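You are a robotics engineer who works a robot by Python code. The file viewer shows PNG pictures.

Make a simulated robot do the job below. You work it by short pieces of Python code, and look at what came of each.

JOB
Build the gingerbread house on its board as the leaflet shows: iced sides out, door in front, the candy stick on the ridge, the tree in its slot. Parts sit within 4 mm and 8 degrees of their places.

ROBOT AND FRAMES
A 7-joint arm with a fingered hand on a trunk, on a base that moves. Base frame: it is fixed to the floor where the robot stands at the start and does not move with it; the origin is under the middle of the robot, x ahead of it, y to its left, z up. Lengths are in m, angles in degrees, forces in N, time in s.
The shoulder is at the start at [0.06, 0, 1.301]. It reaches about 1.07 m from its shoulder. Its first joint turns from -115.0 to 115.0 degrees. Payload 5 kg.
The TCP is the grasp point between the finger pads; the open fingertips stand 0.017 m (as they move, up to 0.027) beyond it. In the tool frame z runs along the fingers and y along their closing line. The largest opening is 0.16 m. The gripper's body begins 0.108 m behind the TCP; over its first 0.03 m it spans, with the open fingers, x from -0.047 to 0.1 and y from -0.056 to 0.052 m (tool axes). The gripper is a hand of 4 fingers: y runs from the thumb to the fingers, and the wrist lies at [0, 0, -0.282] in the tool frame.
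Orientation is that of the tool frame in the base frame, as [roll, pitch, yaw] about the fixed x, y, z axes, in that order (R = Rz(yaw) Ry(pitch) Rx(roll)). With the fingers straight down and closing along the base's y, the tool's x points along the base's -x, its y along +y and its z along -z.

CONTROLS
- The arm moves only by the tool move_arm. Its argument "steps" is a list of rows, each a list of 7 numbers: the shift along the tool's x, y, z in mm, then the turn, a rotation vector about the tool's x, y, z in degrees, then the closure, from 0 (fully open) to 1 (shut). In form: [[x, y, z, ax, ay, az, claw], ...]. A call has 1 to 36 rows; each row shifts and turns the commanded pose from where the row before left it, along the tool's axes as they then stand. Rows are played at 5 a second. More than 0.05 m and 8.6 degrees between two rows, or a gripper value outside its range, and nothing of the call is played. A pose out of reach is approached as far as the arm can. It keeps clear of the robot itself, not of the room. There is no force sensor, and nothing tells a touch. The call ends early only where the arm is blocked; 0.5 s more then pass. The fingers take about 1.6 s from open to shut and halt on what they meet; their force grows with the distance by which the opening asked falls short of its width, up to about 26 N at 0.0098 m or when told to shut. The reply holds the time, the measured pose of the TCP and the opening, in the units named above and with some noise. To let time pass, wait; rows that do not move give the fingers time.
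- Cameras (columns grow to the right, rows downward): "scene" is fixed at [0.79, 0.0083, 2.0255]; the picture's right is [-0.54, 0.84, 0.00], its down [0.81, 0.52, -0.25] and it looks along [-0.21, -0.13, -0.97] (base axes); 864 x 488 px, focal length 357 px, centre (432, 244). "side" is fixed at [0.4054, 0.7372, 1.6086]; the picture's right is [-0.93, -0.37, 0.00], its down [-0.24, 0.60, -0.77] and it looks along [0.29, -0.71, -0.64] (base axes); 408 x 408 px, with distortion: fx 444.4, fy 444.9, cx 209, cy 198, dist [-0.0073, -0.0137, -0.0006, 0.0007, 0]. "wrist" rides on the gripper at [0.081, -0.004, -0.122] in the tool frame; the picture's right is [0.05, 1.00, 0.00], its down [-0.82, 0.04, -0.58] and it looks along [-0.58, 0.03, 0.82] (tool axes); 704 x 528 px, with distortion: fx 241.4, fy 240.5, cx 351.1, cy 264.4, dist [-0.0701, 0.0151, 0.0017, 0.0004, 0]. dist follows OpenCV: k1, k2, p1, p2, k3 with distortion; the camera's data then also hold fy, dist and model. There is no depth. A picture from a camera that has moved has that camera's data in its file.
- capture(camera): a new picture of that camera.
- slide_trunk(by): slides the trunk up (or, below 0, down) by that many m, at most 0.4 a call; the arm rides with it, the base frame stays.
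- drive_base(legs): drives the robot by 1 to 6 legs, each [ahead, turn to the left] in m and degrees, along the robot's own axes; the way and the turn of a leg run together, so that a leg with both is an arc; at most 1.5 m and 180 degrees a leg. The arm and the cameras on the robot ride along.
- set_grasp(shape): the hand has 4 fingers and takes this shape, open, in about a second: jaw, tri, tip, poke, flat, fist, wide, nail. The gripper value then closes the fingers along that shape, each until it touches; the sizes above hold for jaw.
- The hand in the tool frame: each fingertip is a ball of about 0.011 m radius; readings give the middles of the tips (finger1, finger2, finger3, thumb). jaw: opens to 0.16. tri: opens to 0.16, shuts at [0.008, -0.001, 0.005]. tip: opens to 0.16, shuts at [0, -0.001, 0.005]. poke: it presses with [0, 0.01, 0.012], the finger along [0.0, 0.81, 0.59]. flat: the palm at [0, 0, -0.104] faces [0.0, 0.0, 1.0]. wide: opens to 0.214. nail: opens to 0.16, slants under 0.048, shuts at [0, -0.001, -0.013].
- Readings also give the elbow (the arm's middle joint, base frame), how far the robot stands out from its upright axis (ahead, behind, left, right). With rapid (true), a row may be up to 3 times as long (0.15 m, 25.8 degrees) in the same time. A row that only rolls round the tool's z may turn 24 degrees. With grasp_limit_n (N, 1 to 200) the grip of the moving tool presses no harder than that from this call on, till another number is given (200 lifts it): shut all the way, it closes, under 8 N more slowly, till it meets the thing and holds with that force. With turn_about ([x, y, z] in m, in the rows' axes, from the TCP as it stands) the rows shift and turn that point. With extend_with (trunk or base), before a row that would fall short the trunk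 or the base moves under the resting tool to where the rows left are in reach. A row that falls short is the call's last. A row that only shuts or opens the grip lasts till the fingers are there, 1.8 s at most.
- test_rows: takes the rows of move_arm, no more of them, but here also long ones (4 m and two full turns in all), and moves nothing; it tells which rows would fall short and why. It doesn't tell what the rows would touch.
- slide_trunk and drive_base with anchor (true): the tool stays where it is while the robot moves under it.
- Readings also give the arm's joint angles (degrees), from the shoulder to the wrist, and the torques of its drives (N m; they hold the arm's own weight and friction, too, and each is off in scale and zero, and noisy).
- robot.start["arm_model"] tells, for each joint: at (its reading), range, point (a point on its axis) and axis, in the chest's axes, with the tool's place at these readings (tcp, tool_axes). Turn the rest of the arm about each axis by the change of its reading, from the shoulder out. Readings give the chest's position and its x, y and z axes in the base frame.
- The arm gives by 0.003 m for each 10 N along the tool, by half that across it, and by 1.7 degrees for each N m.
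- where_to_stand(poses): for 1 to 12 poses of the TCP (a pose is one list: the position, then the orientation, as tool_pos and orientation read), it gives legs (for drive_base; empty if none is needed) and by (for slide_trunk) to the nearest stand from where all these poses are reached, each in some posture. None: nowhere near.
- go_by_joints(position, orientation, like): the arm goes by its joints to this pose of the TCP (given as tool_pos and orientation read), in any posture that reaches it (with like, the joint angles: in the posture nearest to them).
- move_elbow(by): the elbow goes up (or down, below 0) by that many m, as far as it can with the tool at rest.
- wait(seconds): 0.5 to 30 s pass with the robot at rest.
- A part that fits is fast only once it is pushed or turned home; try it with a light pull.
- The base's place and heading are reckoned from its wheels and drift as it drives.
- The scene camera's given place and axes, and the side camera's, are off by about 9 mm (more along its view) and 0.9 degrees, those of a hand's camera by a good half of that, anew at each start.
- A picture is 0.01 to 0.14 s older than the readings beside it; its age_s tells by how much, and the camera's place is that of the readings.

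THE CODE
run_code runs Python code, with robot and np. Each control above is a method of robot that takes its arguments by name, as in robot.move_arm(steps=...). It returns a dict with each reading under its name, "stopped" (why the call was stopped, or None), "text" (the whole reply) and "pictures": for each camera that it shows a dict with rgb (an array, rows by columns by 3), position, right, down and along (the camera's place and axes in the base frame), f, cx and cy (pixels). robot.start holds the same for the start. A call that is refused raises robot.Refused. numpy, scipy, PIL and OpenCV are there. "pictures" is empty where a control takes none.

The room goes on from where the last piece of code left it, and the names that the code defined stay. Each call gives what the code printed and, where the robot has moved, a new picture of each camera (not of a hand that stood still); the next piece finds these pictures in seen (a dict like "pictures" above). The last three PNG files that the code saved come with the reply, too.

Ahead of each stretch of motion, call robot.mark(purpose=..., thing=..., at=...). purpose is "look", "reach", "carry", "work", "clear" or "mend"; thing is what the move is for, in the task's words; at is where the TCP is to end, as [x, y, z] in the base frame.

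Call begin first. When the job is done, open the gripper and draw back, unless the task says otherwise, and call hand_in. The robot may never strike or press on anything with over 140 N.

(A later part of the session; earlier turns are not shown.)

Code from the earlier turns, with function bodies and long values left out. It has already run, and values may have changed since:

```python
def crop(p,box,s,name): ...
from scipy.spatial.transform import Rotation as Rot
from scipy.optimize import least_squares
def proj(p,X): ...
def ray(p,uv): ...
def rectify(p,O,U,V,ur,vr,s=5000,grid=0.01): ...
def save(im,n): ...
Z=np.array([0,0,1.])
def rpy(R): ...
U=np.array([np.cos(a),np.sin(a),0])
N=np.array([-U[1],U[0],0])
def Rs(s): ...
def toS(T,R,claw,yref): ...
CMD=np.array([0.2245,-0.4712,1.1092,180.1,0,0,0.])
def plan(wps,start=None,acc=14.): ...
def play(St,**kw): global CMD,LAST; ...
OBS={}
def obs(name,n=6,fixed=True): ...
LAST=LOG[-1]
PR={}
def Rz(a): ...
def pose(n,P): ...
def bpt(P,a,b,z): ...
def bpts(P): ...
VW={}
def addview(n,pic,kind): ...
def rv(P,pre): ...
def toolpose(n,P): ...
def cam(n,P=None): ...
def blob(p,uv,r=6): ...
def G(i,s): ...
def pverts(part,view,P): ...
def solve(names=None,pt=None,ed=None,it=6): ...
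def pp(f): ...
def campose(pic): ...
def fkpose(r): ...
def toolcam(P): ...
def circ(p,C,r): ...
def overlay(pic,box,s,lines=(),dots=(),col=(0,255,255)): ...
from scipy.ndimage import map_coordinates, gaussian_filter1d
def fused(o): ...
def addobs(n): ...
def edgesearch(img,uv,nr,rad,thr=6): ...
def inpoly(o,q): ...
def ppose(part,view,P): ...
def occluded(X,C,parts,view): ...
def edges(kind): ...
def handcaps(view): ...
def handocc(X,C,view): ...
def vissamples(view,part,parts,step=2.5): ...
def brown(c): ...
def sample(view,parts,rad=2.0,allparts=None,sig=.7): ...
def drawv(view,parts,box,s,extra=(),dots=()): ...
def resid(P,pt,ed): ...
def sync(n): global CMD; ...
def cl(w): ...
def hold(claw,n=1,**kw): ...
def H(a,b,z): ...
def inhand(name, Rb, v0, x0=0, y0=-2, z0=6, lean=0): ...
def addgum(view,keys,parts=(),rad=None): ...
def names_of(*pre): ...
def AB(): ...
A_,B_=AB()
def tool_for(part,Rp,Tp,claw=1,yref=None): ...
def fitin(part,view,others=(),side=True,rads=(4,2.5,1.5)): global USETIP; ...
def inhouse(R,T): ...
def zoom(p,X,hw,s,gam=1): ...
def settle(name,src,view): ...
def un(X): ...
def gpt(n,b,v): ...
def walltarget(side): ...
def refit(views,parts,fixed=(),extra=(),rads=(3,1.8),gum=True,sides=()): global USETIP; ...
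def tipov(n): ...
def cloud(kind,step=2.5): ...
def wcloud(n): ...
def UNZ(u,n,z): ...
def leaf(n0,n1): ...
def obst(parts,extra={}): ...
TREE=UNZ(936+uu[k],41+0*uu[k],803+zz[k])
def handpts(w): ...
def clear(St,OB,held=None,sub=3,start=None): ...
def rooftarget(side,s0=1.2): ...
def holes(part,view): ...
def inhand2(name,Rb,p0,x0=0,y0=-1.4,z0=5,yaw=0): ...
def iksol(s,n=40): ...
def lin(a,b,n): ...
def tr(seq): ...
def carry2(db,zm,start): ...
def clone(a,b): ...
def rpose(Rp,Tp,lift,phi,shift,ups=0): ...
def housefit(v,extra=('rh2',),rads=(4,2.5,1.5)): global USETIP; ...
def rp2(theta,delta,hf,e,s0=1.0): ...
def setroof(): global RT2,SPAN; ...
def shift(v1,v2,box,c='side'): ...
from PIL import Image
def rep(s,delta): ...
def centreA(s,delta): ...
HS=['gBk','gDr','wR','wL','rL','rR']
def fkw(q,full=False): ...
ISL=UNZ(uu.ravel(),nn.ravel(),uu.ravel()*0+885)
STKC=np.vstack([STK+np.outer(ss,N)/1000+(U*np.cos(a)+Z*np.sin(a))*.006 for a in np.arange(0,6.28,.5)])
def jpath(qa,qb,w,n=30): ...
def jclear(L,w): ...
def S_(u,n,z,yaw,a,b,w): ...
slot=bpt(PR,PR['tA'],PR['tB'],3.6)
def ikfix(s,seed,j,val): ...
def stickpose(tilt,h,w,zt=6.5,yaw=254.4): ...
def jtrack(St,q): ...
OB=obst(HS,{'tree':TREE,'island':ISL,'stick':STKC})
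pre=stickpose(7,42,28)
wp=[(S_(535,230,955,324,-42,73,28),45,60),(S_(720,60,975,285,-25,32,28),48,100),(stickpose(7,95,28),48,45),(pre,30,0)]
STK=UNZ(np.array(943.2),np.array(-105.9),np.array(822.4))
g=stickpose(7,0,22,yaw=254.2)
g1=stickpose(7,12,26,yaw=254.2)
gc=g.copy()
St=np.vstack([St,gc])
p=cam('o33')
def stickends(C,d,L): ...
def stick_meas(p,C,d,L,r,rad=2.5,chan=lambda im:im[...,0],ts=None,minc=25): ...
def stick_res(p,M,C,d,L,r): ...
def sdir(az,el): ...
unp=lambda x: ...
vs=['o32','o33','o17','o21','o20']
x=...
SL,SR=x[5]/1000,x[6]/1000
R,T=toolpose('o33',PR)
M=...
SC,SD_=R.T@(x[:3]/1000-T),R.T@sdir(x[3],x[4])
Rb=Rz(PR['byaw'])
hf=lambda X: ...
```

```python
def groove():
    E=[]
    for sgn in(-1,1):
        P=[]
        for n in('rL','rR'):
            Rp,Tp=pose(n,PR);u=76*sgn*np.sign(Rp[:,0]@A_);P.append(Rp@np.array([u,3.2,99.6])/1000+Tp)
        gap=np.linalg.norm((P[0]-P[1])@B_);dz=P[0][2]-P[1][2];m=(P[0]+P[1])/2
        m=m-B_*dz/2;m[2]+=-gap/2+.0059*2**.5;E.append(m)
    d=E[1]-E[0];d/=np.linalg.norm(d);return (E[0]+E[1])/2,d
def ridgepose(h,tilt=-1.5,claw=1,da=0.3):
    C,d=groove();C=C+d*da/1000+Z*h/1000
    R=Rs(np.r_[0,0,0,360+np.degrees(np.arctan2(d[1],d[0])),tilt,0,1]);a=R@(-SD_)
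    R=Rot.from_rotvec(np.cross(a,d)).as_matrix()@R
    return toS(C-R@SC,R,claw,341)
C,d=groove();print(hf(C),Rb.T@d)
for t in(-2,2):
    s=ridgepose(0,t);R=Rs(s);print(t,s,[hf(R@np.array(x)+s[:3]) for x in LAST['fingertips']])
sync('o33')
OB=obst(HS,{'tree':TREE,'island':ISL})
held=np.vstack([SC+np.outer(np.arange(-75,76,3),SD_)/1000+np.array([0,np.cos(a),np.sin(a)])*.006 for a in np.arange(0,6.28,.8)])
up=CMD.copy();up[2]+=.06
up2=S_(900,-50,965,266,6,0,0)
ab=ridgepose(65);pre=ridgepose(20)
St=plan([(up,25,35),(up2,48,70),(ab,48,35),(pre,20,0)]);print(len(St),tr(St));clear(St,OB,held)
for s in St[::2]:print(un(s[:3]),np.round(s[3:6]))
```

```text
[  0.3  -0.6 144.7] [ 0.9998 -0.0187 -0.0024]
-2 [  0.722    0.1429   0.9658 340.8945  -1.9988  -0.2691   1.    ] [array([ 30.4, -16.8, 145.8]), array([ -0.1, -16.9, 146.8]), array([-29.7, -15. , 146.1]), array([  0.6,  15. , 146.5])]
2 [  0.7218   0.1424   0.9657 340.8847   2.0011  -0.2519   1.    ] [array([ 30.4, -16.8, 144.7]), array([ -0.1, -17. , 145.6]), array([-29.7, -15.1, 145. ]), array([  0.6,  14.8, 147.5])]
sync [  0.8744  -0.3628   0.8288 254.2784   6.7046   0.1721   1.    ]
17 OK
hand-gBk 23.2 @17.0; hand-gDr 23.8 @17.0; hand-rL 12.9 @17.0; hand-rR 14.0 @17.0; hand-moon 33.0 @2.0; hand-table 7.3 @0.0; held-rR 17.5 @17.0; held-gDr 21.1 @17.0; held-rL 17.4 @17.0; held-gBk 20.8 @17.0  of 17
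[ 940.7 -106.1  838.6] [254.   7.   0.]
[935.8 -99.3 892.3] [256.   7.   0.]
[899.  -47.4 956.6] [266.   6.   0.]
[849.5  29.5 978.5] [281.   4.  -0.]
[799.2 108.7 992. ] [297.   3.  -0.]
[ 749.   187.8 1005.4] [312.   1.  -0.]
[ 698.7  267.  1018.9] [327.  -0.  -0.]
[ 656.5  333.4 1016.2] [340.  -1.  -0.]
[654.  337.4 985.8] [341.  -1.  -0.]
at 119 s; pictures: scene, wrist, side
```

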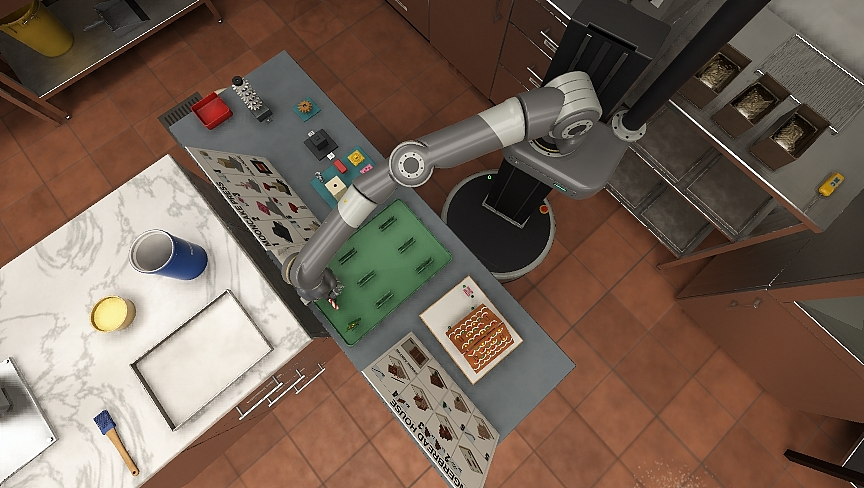

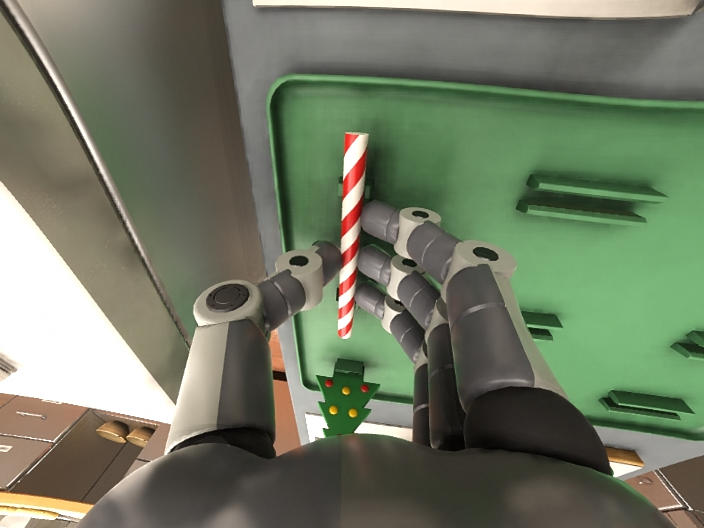

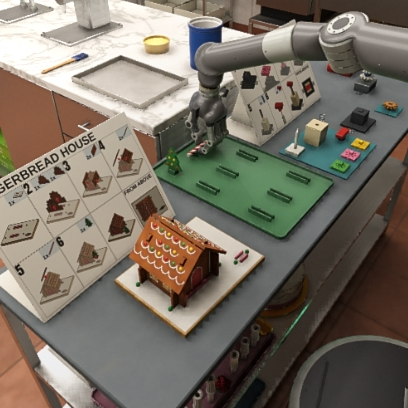

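```python
St=plan([(up,20,30),(up2,40,70),(ab,44,35),(pre,18,0)],acc=10);print(len(St),tr(St));assert tr(St)=='OK'
robot.mark(purpose='carry',thing='candy stick',at=[float(v) for v in ridgepose(0)[:3]])
r=play(St)
obs('o34');addobs('o34')
p=cam('o34');R,T=toolpose('o34',PR)
M=stick_meas(p,T+R@SC,R@SD_,SL,SR,chan=lambda im:im[...,2])
e1,e2=stickends(T+R@SC,R@SD_,SL)
print(shift('o33','o34',(346,140,364,195),'w'),shift('o33','o34',(341,285,353,330),'w'))
save(drawv('o34',HS,(160,60,560,400),3.5,dots=[m[2] for m in M]),'/tmp/a.png')
```

```text
20 OK
stopped None t 123.5 pos [0.722, 0.1421, 0.9869] ori [178.9, 0.2, -19.3] w 0.0074
 q [32.0, 72.8, 70.6, 101.3, 127.9, -82.3, 16.6] tq [-0.19, -28.47, 12.71, -2.17, -0.14, 0.01, 0.18] chest [0.1297, -0.0002, 1.3016] base [0.1307, 0.0002, 0.2]
 tips [[0.0298, 0.0142, 0.0061], [-0.0007, 0.0148, 0.0053], [-0.0303, 0.0133, 0.0061], [-0.0004, -0.0171, 0.0045]]
 rows 20 cmd [  0.7219   0.1428   0.9858 340.8932  -1.4988  -0.2669   1.    ] 
 meas-cmd mm/deg [ 0.07 -0.71  1.06 -0.19  0.4   0.07]
[ 0.7308 -3.4667] [ 1.0174 -0.3203]
at 123 s; pictures: scene, wrist, side, a.png
```

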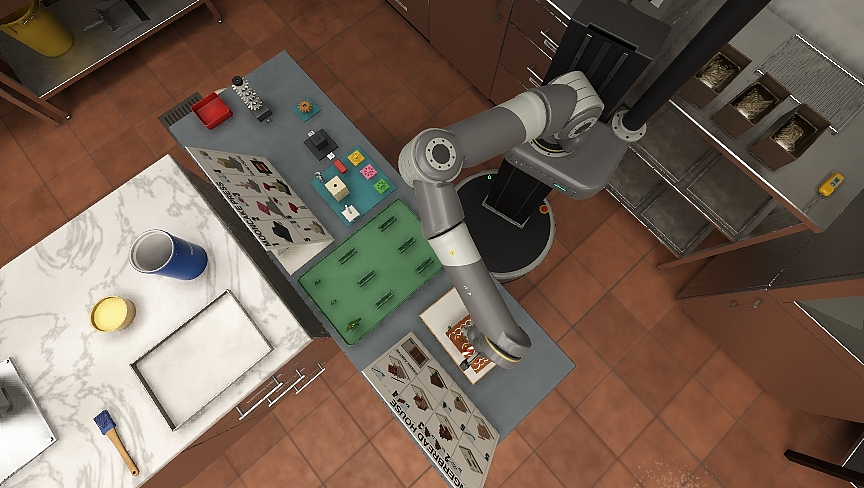

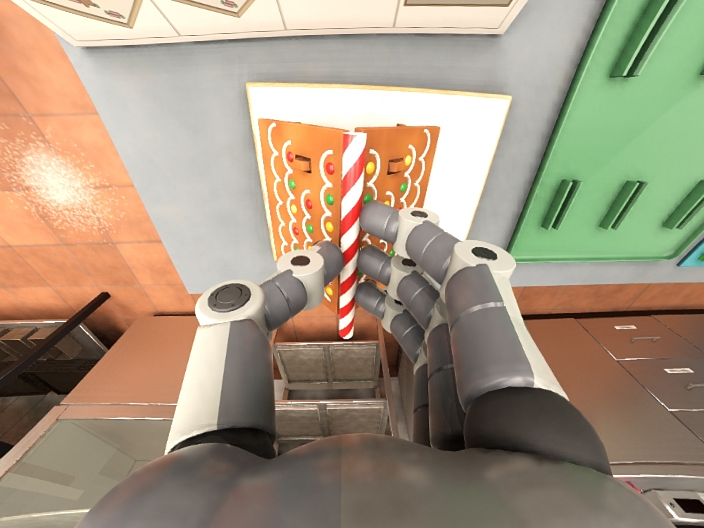

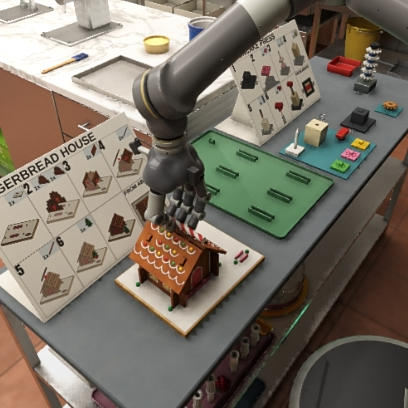

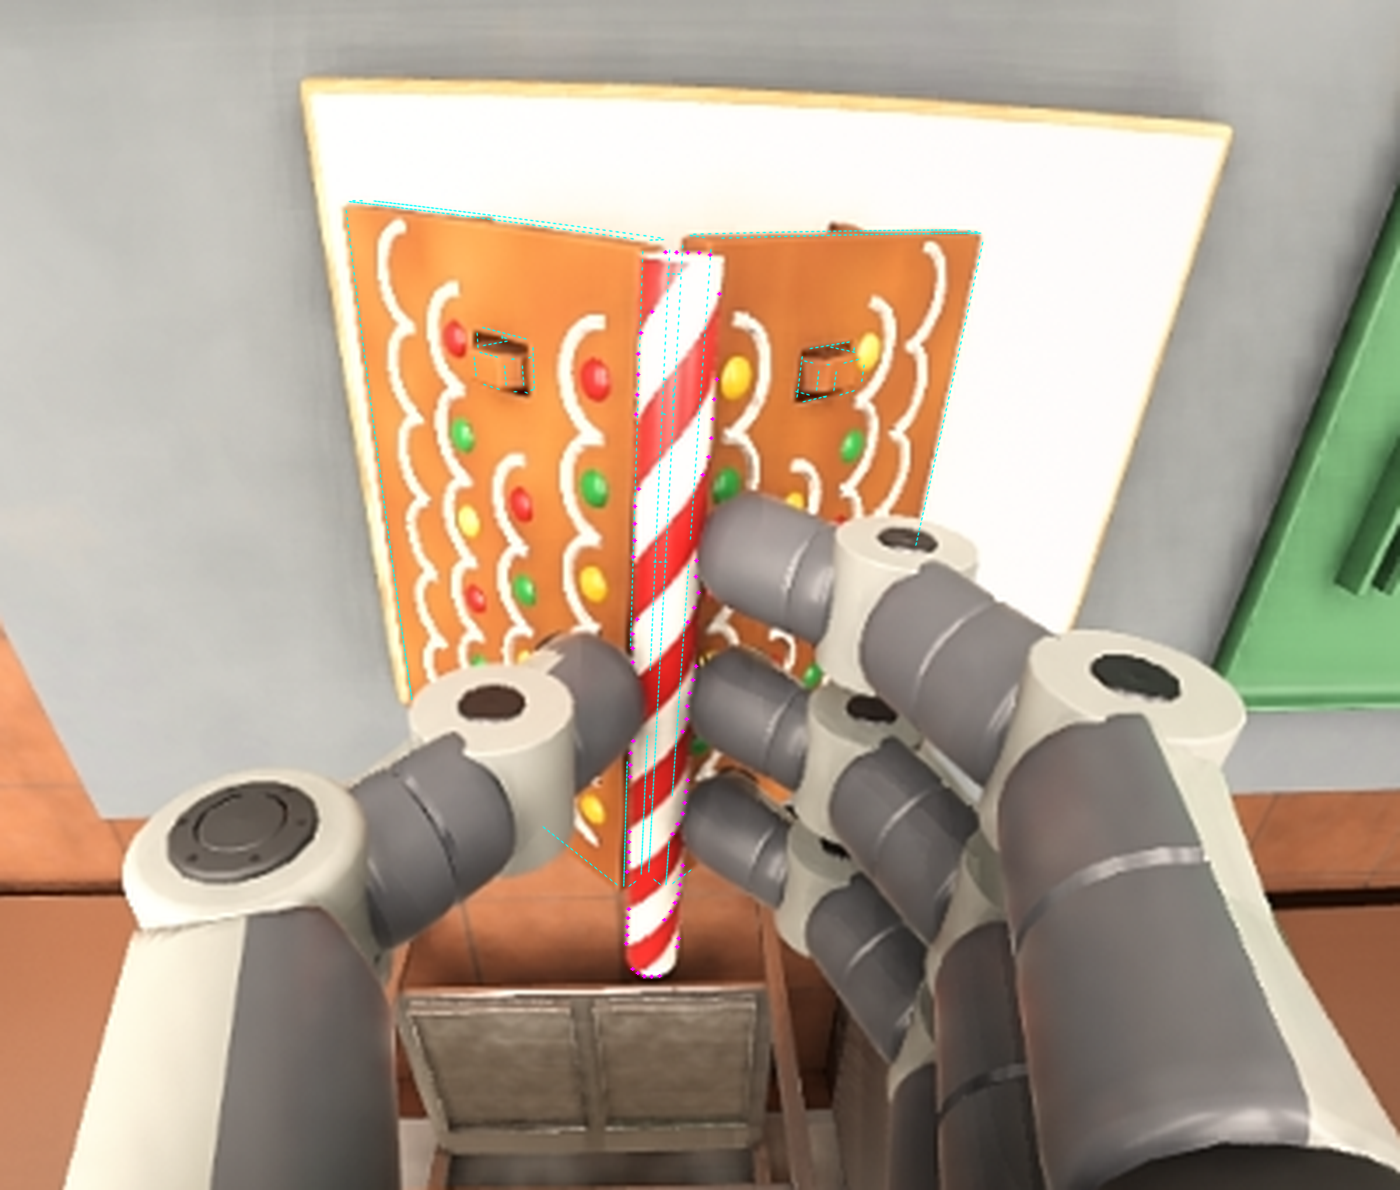

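```python
refit({'o34':['rL','rR','gBk'],'o31':['rL','rR','gDr','wL'],'o34side':['rL','rR'],'o31side':['rL','rR'],'o31scene':['rL','rR']},['rL','rR','gBk'],fixed=HS,rads=(2.5,1.5))
p=cam('o34');R,T=toolpose('o34',PR)
ch=lambda im:np.maximum(im[...,2],np.clip((im[...,0]-im[...,1]-70)*2,0,255))
y=np.r_[SC*1000,np.degrees(np.arctan2(SD_[1],SD_[0]))%360,np.degrees(np.arcsin(SD_[2]))];y0=y.copy()
un2=lambda y:(T+R@y[:3]/1000,R@sdir(y[3],y[4]),SL,SR)
for it in range(2):
    M=stick_meas(p,*un2(y),chan=ch,rad=2)
    y=least_squares(lambda y:np.r_[stick_res(p,M,*un2(y))/.4,(y[2]-y0[2])/1.,(y[4]-y0[4])/.7],y,loss='cauchy').x
print(y0,y,len(M),np.median(abs(stick_res(p,M,*un2(y)))))
C,d=groove();print('groove',hf(C),Rb.T@d)
Cs,ds,_,_=un2(y);print('stick',hf(Cs),Rb.T@-ds)
a=np.hstack([np.array(Image.fromarray(OBS[v]['w']['rgb']).crop((320,120,390,350)).resize((350,1150),Image.LANCZOS)) for v in('o33','o34')])
save(np.hstack([a,overlay(OBS['o34']['w'],(320,120,390,350),5,[],[m[2] for m in M])]),'/tmp/a.png')
crop(OBS['o34']['side'],(130,190,230,280),10,'/tmp/b.png')
```

```text
n 1220 rms 0.7167269771101442 median 0.3299723769428744
n 1189 rms 0.5545996513438617 median 0.3021033504334735
rL  house frame mm [ 1.  73.1 69.3] yaw,lean,pitch [178.86 -44.96  -0.1 ]
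rR  house frame mm [ -0.4 -74.6  68.5] yaw,lean,pitch [ -0.83 -44.8    0.23]
gBk  house frame mm [51.2 -1.5  2.9] yaw,lean,pitch [90.76 -0.26 -0.12]
o31:0=-0.61(0.17)  o31:1=-0.76(0.12)  o31:2=-0.20(0.15)  o31:3=0.07(0.06)  o31:4=-0.00(0.06)  o31:5=-0.09(0.06)  o34:0=0.13(0.21)  o34:1=-0.46(0.18)  o34:2=-0.39(0.31)  o34:3=-0.11(0.07)  o34:4=-0.02(0.07)  o34:5=-0.01(0.07)
[ -0.2171  -1.5946   6.7634 180.2456   0.1206] [ -0.0974  -1.4491   6.9771 179.4544  -0.1905] 96 0.3337283703268162
groove [  0.4  -1.1 144.2] [ 0.9998 -0.0186 -0.0014]
stick [  1.2  -1.6 165. ] [ 0.9999 -0.0087 -0.0058]
at 123 s; pictures: a.png, b.png
```

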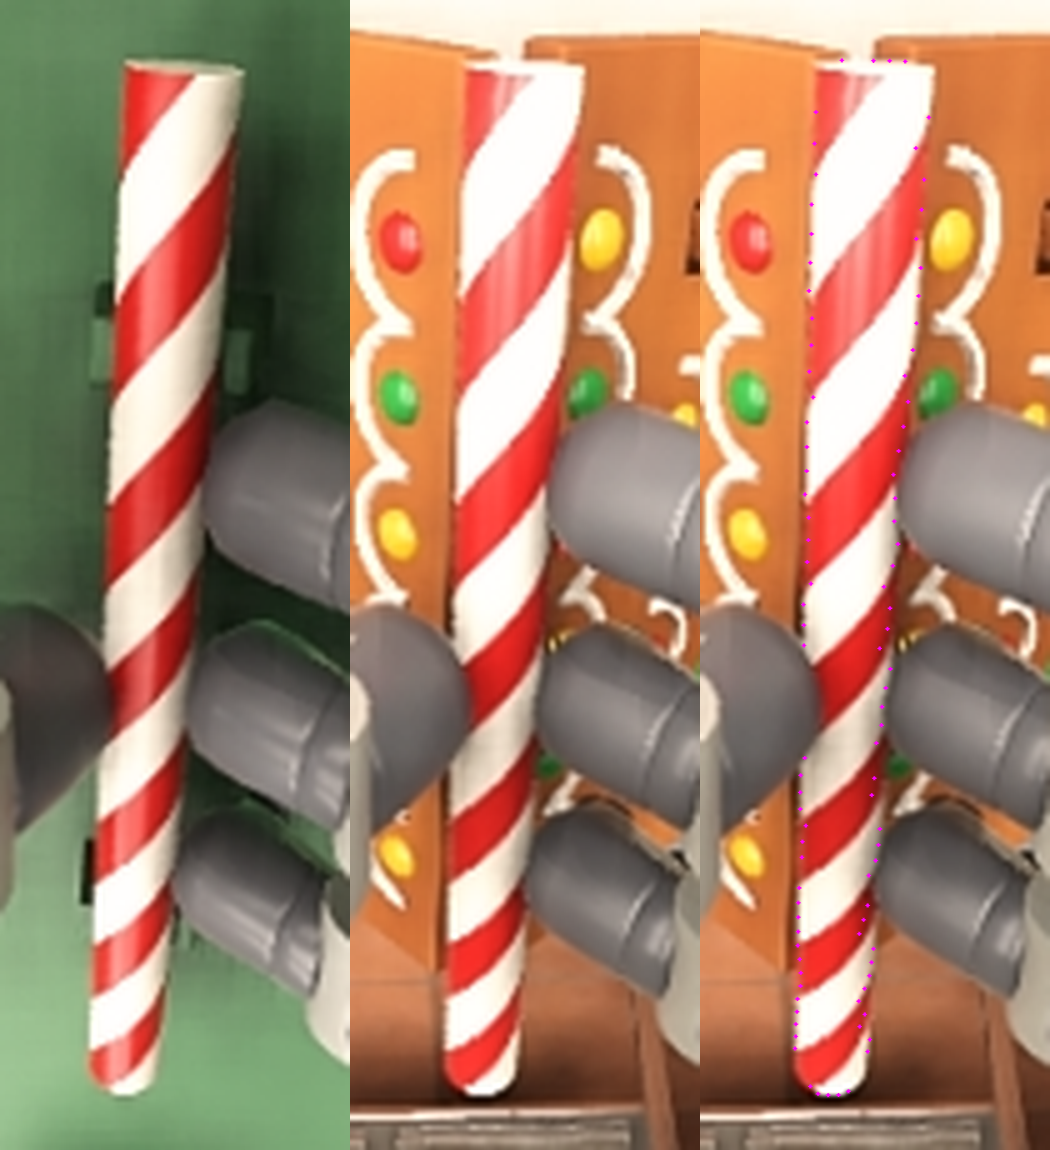

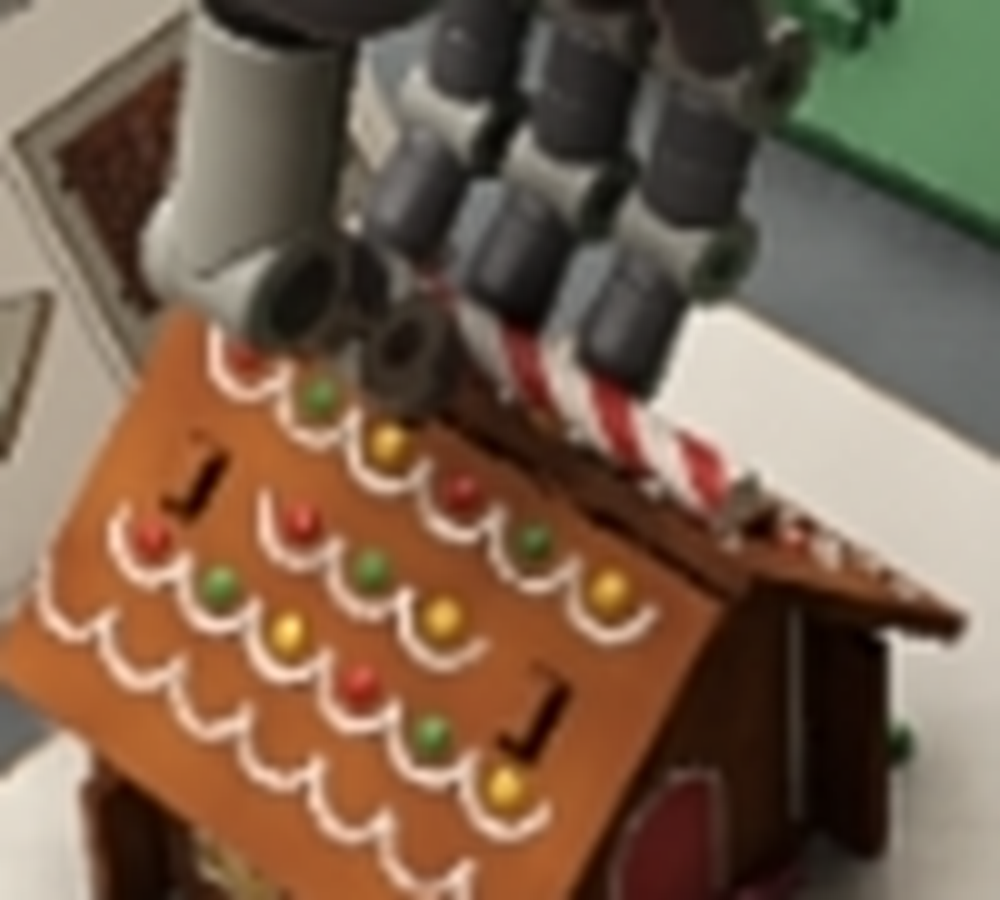

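```python
SC=y[:3]/1000;SD_=sdir(y[3],(y[4]+y0[4])/2)
sync('o34')
g=ridgepose(2.0,da=0.1);print(g,(g-CMD))
St=plan([(ridgepose(7,da=.1),10,3),(g,4,0)]);print(len(St))
r=play(St)
obs('o35');addobs('o35')
refit({'o35':['rL','rR'],'o35side':['rL','rR']},[],fixed=HS,rads=(2.5,1.5))
R,T=toolpose('o35',PR);print('stick',hf(T+R@SC),Rb.T@-(R@SD_))
print(shift('o34','o35',(346,140,364,195),'w'),shift('o34','o35',(341,285,353,330),'w'),shift('o31','o35',(140,235,190,275)))
save(drawv('o35',['rL','rR'],(220,100,500,360),4),'/tmp/a.png')
crop(OBS['o35']['side'],(130,190,230,280),10,'/tmp/b.png')
```

```text
sync [  0.7221   0.1418   0.9863 340.6765  -1.2429  -0.1313   1.    ]
[  0.7216   0.1425   0.9675 340.1002  -1.5009  -0.0286   1.    ] [-0.0005  0.0007 -0.0187 -0.5763 -0.258   0.1027  0.    ]
3
stopped None t 124.3 pos [0.7221, 0.1442, 0.968] ori [178.6, -0.2, -19.7] w 0.0078
 q [31.0, 73.9, 68.9, 101.1, 125.6, -80.8, 17.4] tq [-0.05, -26.45, 11.32, -2.65, -0.15, -0.22, 0.16] chest [0.1297, -0.0002, 1.3016] base [0.1307, 0.0002, 0.2]
 tips [[0.0298, 0.0142, 0.0061], [-0.0007, 0.0148, 0.0053], [-0.0303, 0.0133, 0.0061], [-0.0004, -0.0171, 0.0045]]
 rows 3 cmd [  0.7216   0.1425   0.9675 340.1002  -1.5009  -0.0286   1.    ] 
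 meas-cmd mm/deg [0.55 1.69 0.46 0.19 0.1  0.23]
n 383 rms 1.1031009305557227 median 0.6430231479628252
n 363 rms 0.7449032178417635 median 0.5497689598079727
o35:0=0.04(0.06)  o35:1=-0.87(0.07)  o35:2=-0.20(0.23)  o35:3=-0.07(0.06)  o35:4=-0.05(0.06)  o35:5=-0.09(0.04)
stick [  0.8  -0.8 146.3] [ 0.9998 -0.017   0.0043]
[-0.2096 -0.0154] [0.0302 0.0531] [-0.0221  0.1232]
at 124 s; pictures: scene, wrist, side, a.png, b.png
```

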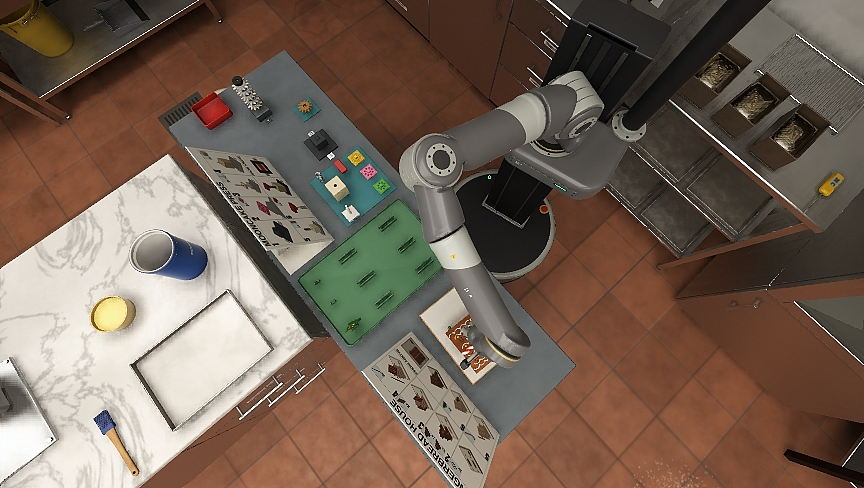

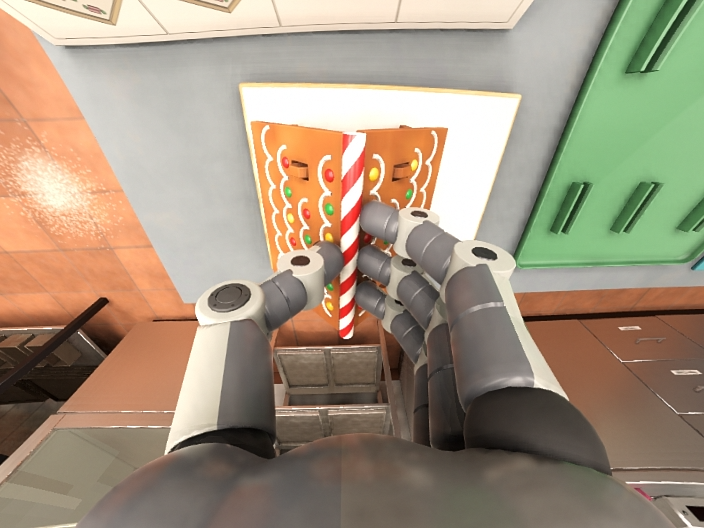

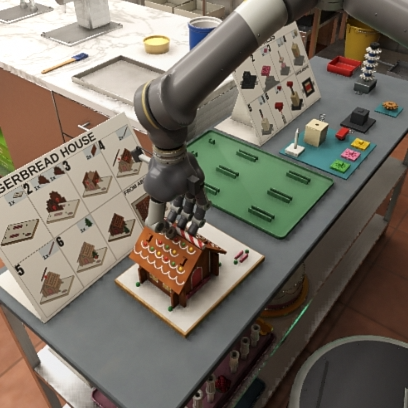

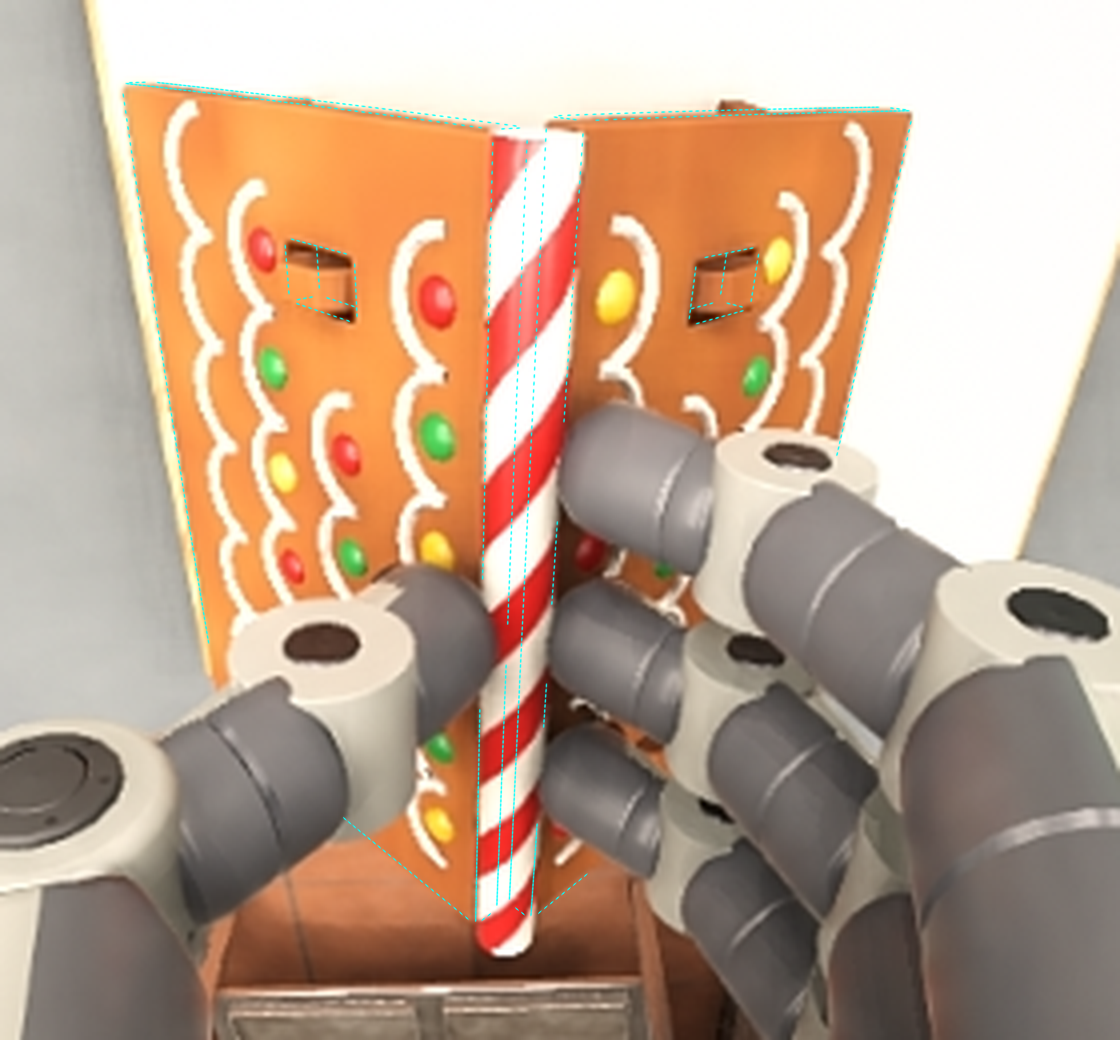

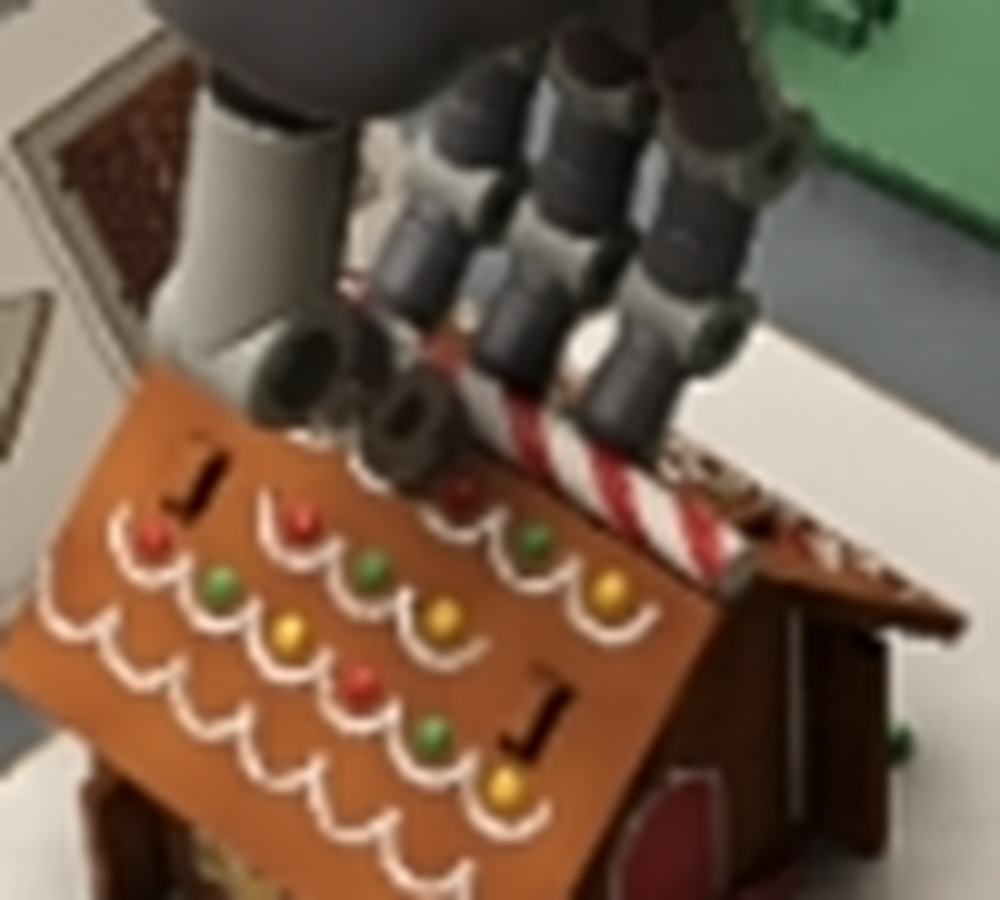

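```python
TC=UNZ(np.array(936.),np.array(41.),np.array(850.))
ims=[]
for v in['o32','o33','o15','o16','o17','o20','o21','o31side','o31scene','o34']:
    p=cam(v);print(v,un(p['position']),np.round(proj(p,TC)[0]))
for v in['o32','o33','o15','o16']:
    p=cam(v);n=.041+(.003 if p['position']@N>.041 else -.003)
    ims.append(rectify(p,N*n,U,Z,(.89,.98),(.795,.905),s=5000,grid=.01))
save(np.hstack(ims),'/tmp/a.png')
save(np.hstack([zoom(cam(v),TC,50,4,.7) for v in['o32','o15','o16','o17']]),'/tmp/b.png')
save(np.hstack([zoom(cam(v),TC,30,7,.7) for v in['o20','o21','o31side','o31scene']]),'/tmp/c.png')
```

```text
o32 [ 923.6 -193.9  997.6] [344. 366.]
o33 [ 930.8 -193.4  954.9] [344. 407.]
o15 [ 565.5  386.5 1059.7] [118. 392.]
o16 [ 566.1  381.2 1001.4] [ 97. 438.]
o17 [ 895.5   58.4 1009.9] [361.   8.]
o20 [584.7 -35.3 964.5] [271. 172.]
o21 [615.4 -37.5 962.3] [265. 178.]
o31side [ 189.8  813.1 1600.9] [173. 159.]
o31scene [ 757.6  230.2 2029.4] [350. 324.]
o34 [ 742.6  338.6 1112.2] [ 2648. -2193.]
at 124 s; pictures: a.png, b.png, c.png
```

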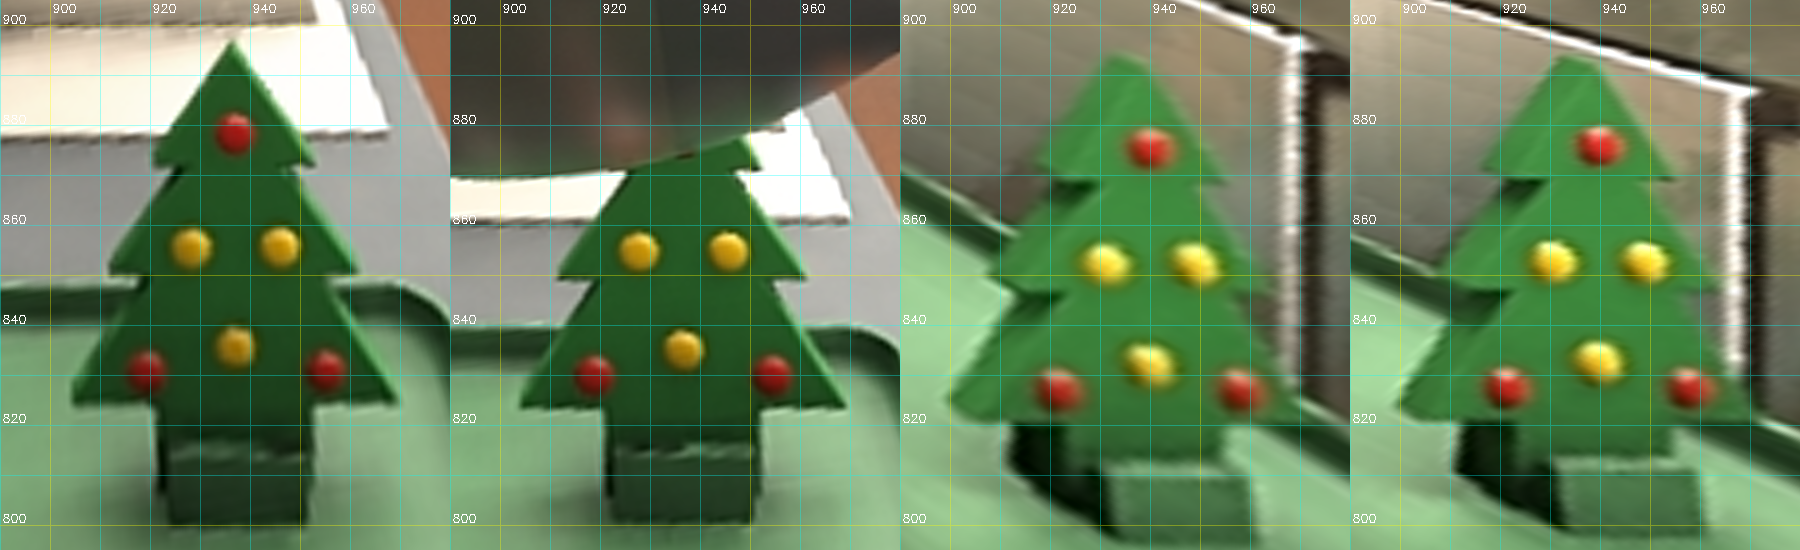

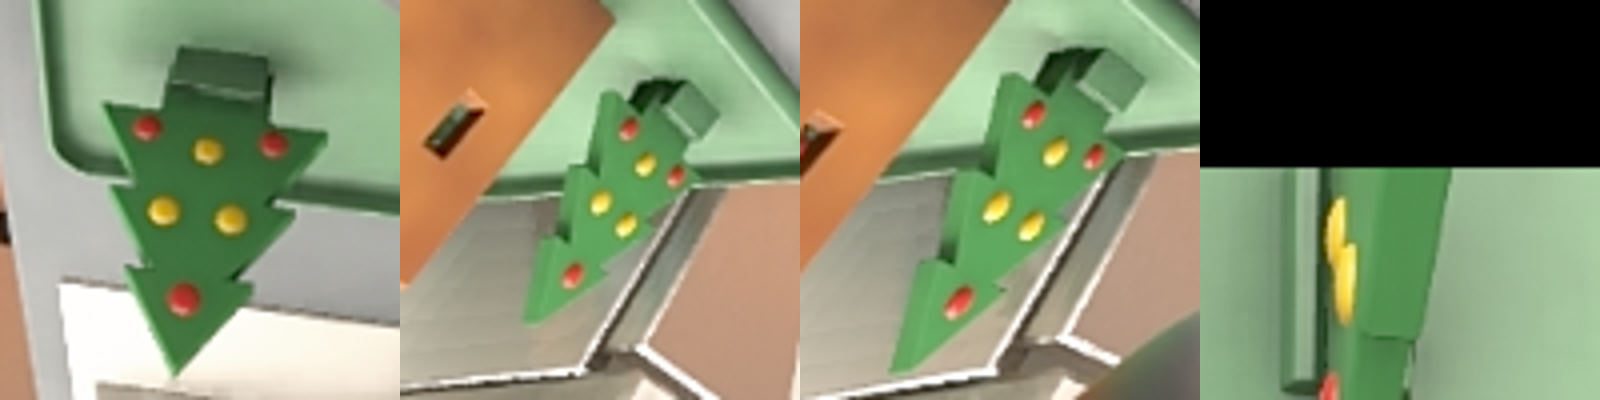

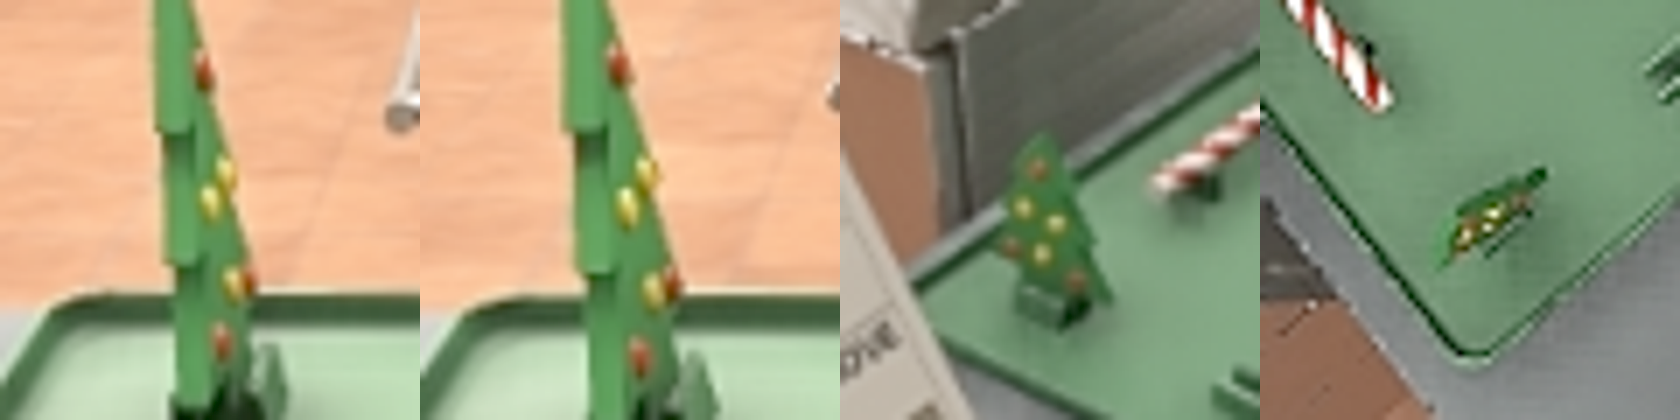

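```python
print(hf(slot),PR['tA'],PR['tB'],{k:v for k,v in PR.items() if '.' not in k and ':' not in k and not k.startswith('tip')})
for v in VW:
    if VW[v]['kind']=='w':
        p=cam(v);uv=proj(p,slot)[0];dep=(slot-p['position'])@p['along']
        if dep>0 and 0<uv[0]<704 and 0<uv[1]<430:print(v,np.round(uv),round(np.linalg.norm(slot-p['position']),3),hf(p['position']))
```

```text
[ -75.  -132.9    3.6] -70.61871794444859 -97.12073287133752 {'t': np.float64(6.403491009244633), 'gw': np.float64(75.08501034992909), 'ge': np.float64(48.2086292529408), 'gs1': np.float64(50.20095364167189), 'gs2': np.float64(59.39948969519984), 'gs3': np.float64(61.37915761764412), 'gec': np.float64(3.5732348956472277), 'gsb': np.float64(32.34746112470013), 'gh': np.float64(84.40831081315866), 'gp': np.float64(134.83907895897173), 'ta1': np.float64(32.43868009467005), 'ta2': np.float64(47.80533756148596), 'th': np.float64(12.110350276728797), 'tc': np.float64(2.505307391209814), 'wl': np.float64(70.07406851044797), 'wh': np.float64(69.49967581927098), 'ws1': np.float64(46.05733365920683), 'ws2': np.float64(54.29774373610958), 'wsh': np.float64(34.98384414636007), 'wc': np.float64(2.153045080152631), 'rl': np.float64(75.90854273017415), 'rh': np.float64(99.64669186679623), 'ru1': np.float64(44.56599477347223), 'ru2': np.float64(55.213431174527194), 'rv1': np.float64(50.64330346839046), 'rv2': np.float64(69.58485726178762), 'ztray': np.float64(803.8568756580966), 'zb': np.float64(814.2877780824244), 'bA': np.float64(108.5690448015577), 'bB': np.float64(138.7425186387811), 'bx': np.float64(706.4140114072001), 'by': np.float64(112.40902682114873), 'byaw': np.float64(-18.287409303471374), 'hA': np.float64(4.371173540293869), 'hB': np.float64(35.73222789763005), 'sp': np.float64(49.900520866675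), 'gd': np.float64(80.86205851980597), 'gz': np.float64(6.3992160030455185), 'tA': np.float64(-70.61871794444859), 'tB': np.float64(-97.12073287133752), 'td': np.float64(22.02623500659555), 'he0': np.float64(0.435979714270887), 'side0': np.float64(0.9417547012562448), 'scene0': np.float64(1.4234611637819647), 'he1': np.float64(-3.457955102308782), 'side1': np.float64(0.17077158447838917), 'scene1': np.float64(1.8827683670249413), 'he2': np.float64(-6.999072061408352), 'side2': np.float64(11.822024439983533), 'scene2': np.float64(-4.531440289364215), 'he3': np.float64(-0.4654555288419753), 'side3': np.float64(0.15973891298751136), 'scene3': np.float64(0.42191483243829814), 'he4': np.float64(-0.01735497200782858), 'side4': np.float64(0.2417043654316188), 'scene4': np.float64(-0.16099463047149368), 'he5': np.float64(-0.06050427965352173), 'side5': np.float64(0.004097433061487735), 'scene5': np.float64(0.2604727771096234), 'rf': np.float64(10.776791089586608), 'rt': np.float64(12.106650253758636)}
o1 [541. 242.] 0.506 [-198.1 -485.1  346.1]
o2 [343. 312.] 0.464 [ -40.5 -462.9  327.5]
o3 [225. 220.] 0.378 [  78.  -294.2  309.8]
o4 [184. 260.] 0.292 [  71.6 -290.5  201. ]
o5 [249. 299.] 0.343 [ 49.3  86.9 235.7]
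o6 [239. 313.] 0.326 [ 42.8  85.6 214.4]
o7 [239. 313.] 0.326 [ 42.7  85.3 214.8]
o8 [638. 176.] 0.339 [ -96.1 -406.8  202.4]
o9 [320. 302.] 0.315 [-56.2  85.6 230.2]
o10 [320. 310.] 0.306 [-60.6  87.2 215.5]
o12 [399. 258.] 0.304 [ 83.7 -42.2 246.2]
o13 [415. 289.] 0.264 [ 86.9 -40.6 190. ]
o14 [ 52. 396.] 0.507 [ 260.2 -472.5  173.7]
o15 [112. 118.] 0.3 [-89.5  43.7 245.4]
o16 [ 48. 127.] 0.251 [-88.7  38.4 187.1]
o17 [215. 375.] 0.404 [ 252.8 -271.6  195.6]
o23 [310. 374.] 0.274 [-199.3   34.4  181.8]
o24 [320. 382.] 0.271 [-190.3   42.9  175.4]
o25 [332. 380.] 0.273 [-189.2   53.   167.2]
o26 [297. 375.] 0.277 [-191.6   11.5  209.3]
o27 [301. 375.] 0.276 [-189.2   11.8  208.8]
o28 [320. 377.] 0.273 [-189.9   27.1  192.5]
o29 [327. 377.] 0.274 [-188.8   29.8  192.4]
o30 [335. 376.] 0.274 [-191.5   42.4  179. ]
o31 [339. 342.] 0.294 [-230.8   43.9  179. ]
o34 [438. 242.] 0.363 [ 89.3   2.5 297.9]
o35 [443. 249.] 0.348 [ 88.    3.3 279.8]
at 124 s; pictures: none, as the robot has not moved
```

```python
ims=[rectify(cam(v),slot+Z*.005,B_,-A_,(-.04,.04),(-.025,.025),s=7000,grid=.01) for v in['o4','o15','o16','o17','o28','o30','o23','o13']]
save(np.vstack([np.hstack(ims[i:i+2]) for i in(0,2,4,6)]),'/tmp/a.png')
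save(np.vstack([np.hstack([zoom(cam(v),slot,26,9) for v in vs]) for vs in(['o4','o15','o16'],['o17','o28','o30'])]),'/tmp/b.png')
```

```text
at 124 s; pictures: a.png, b.png
```

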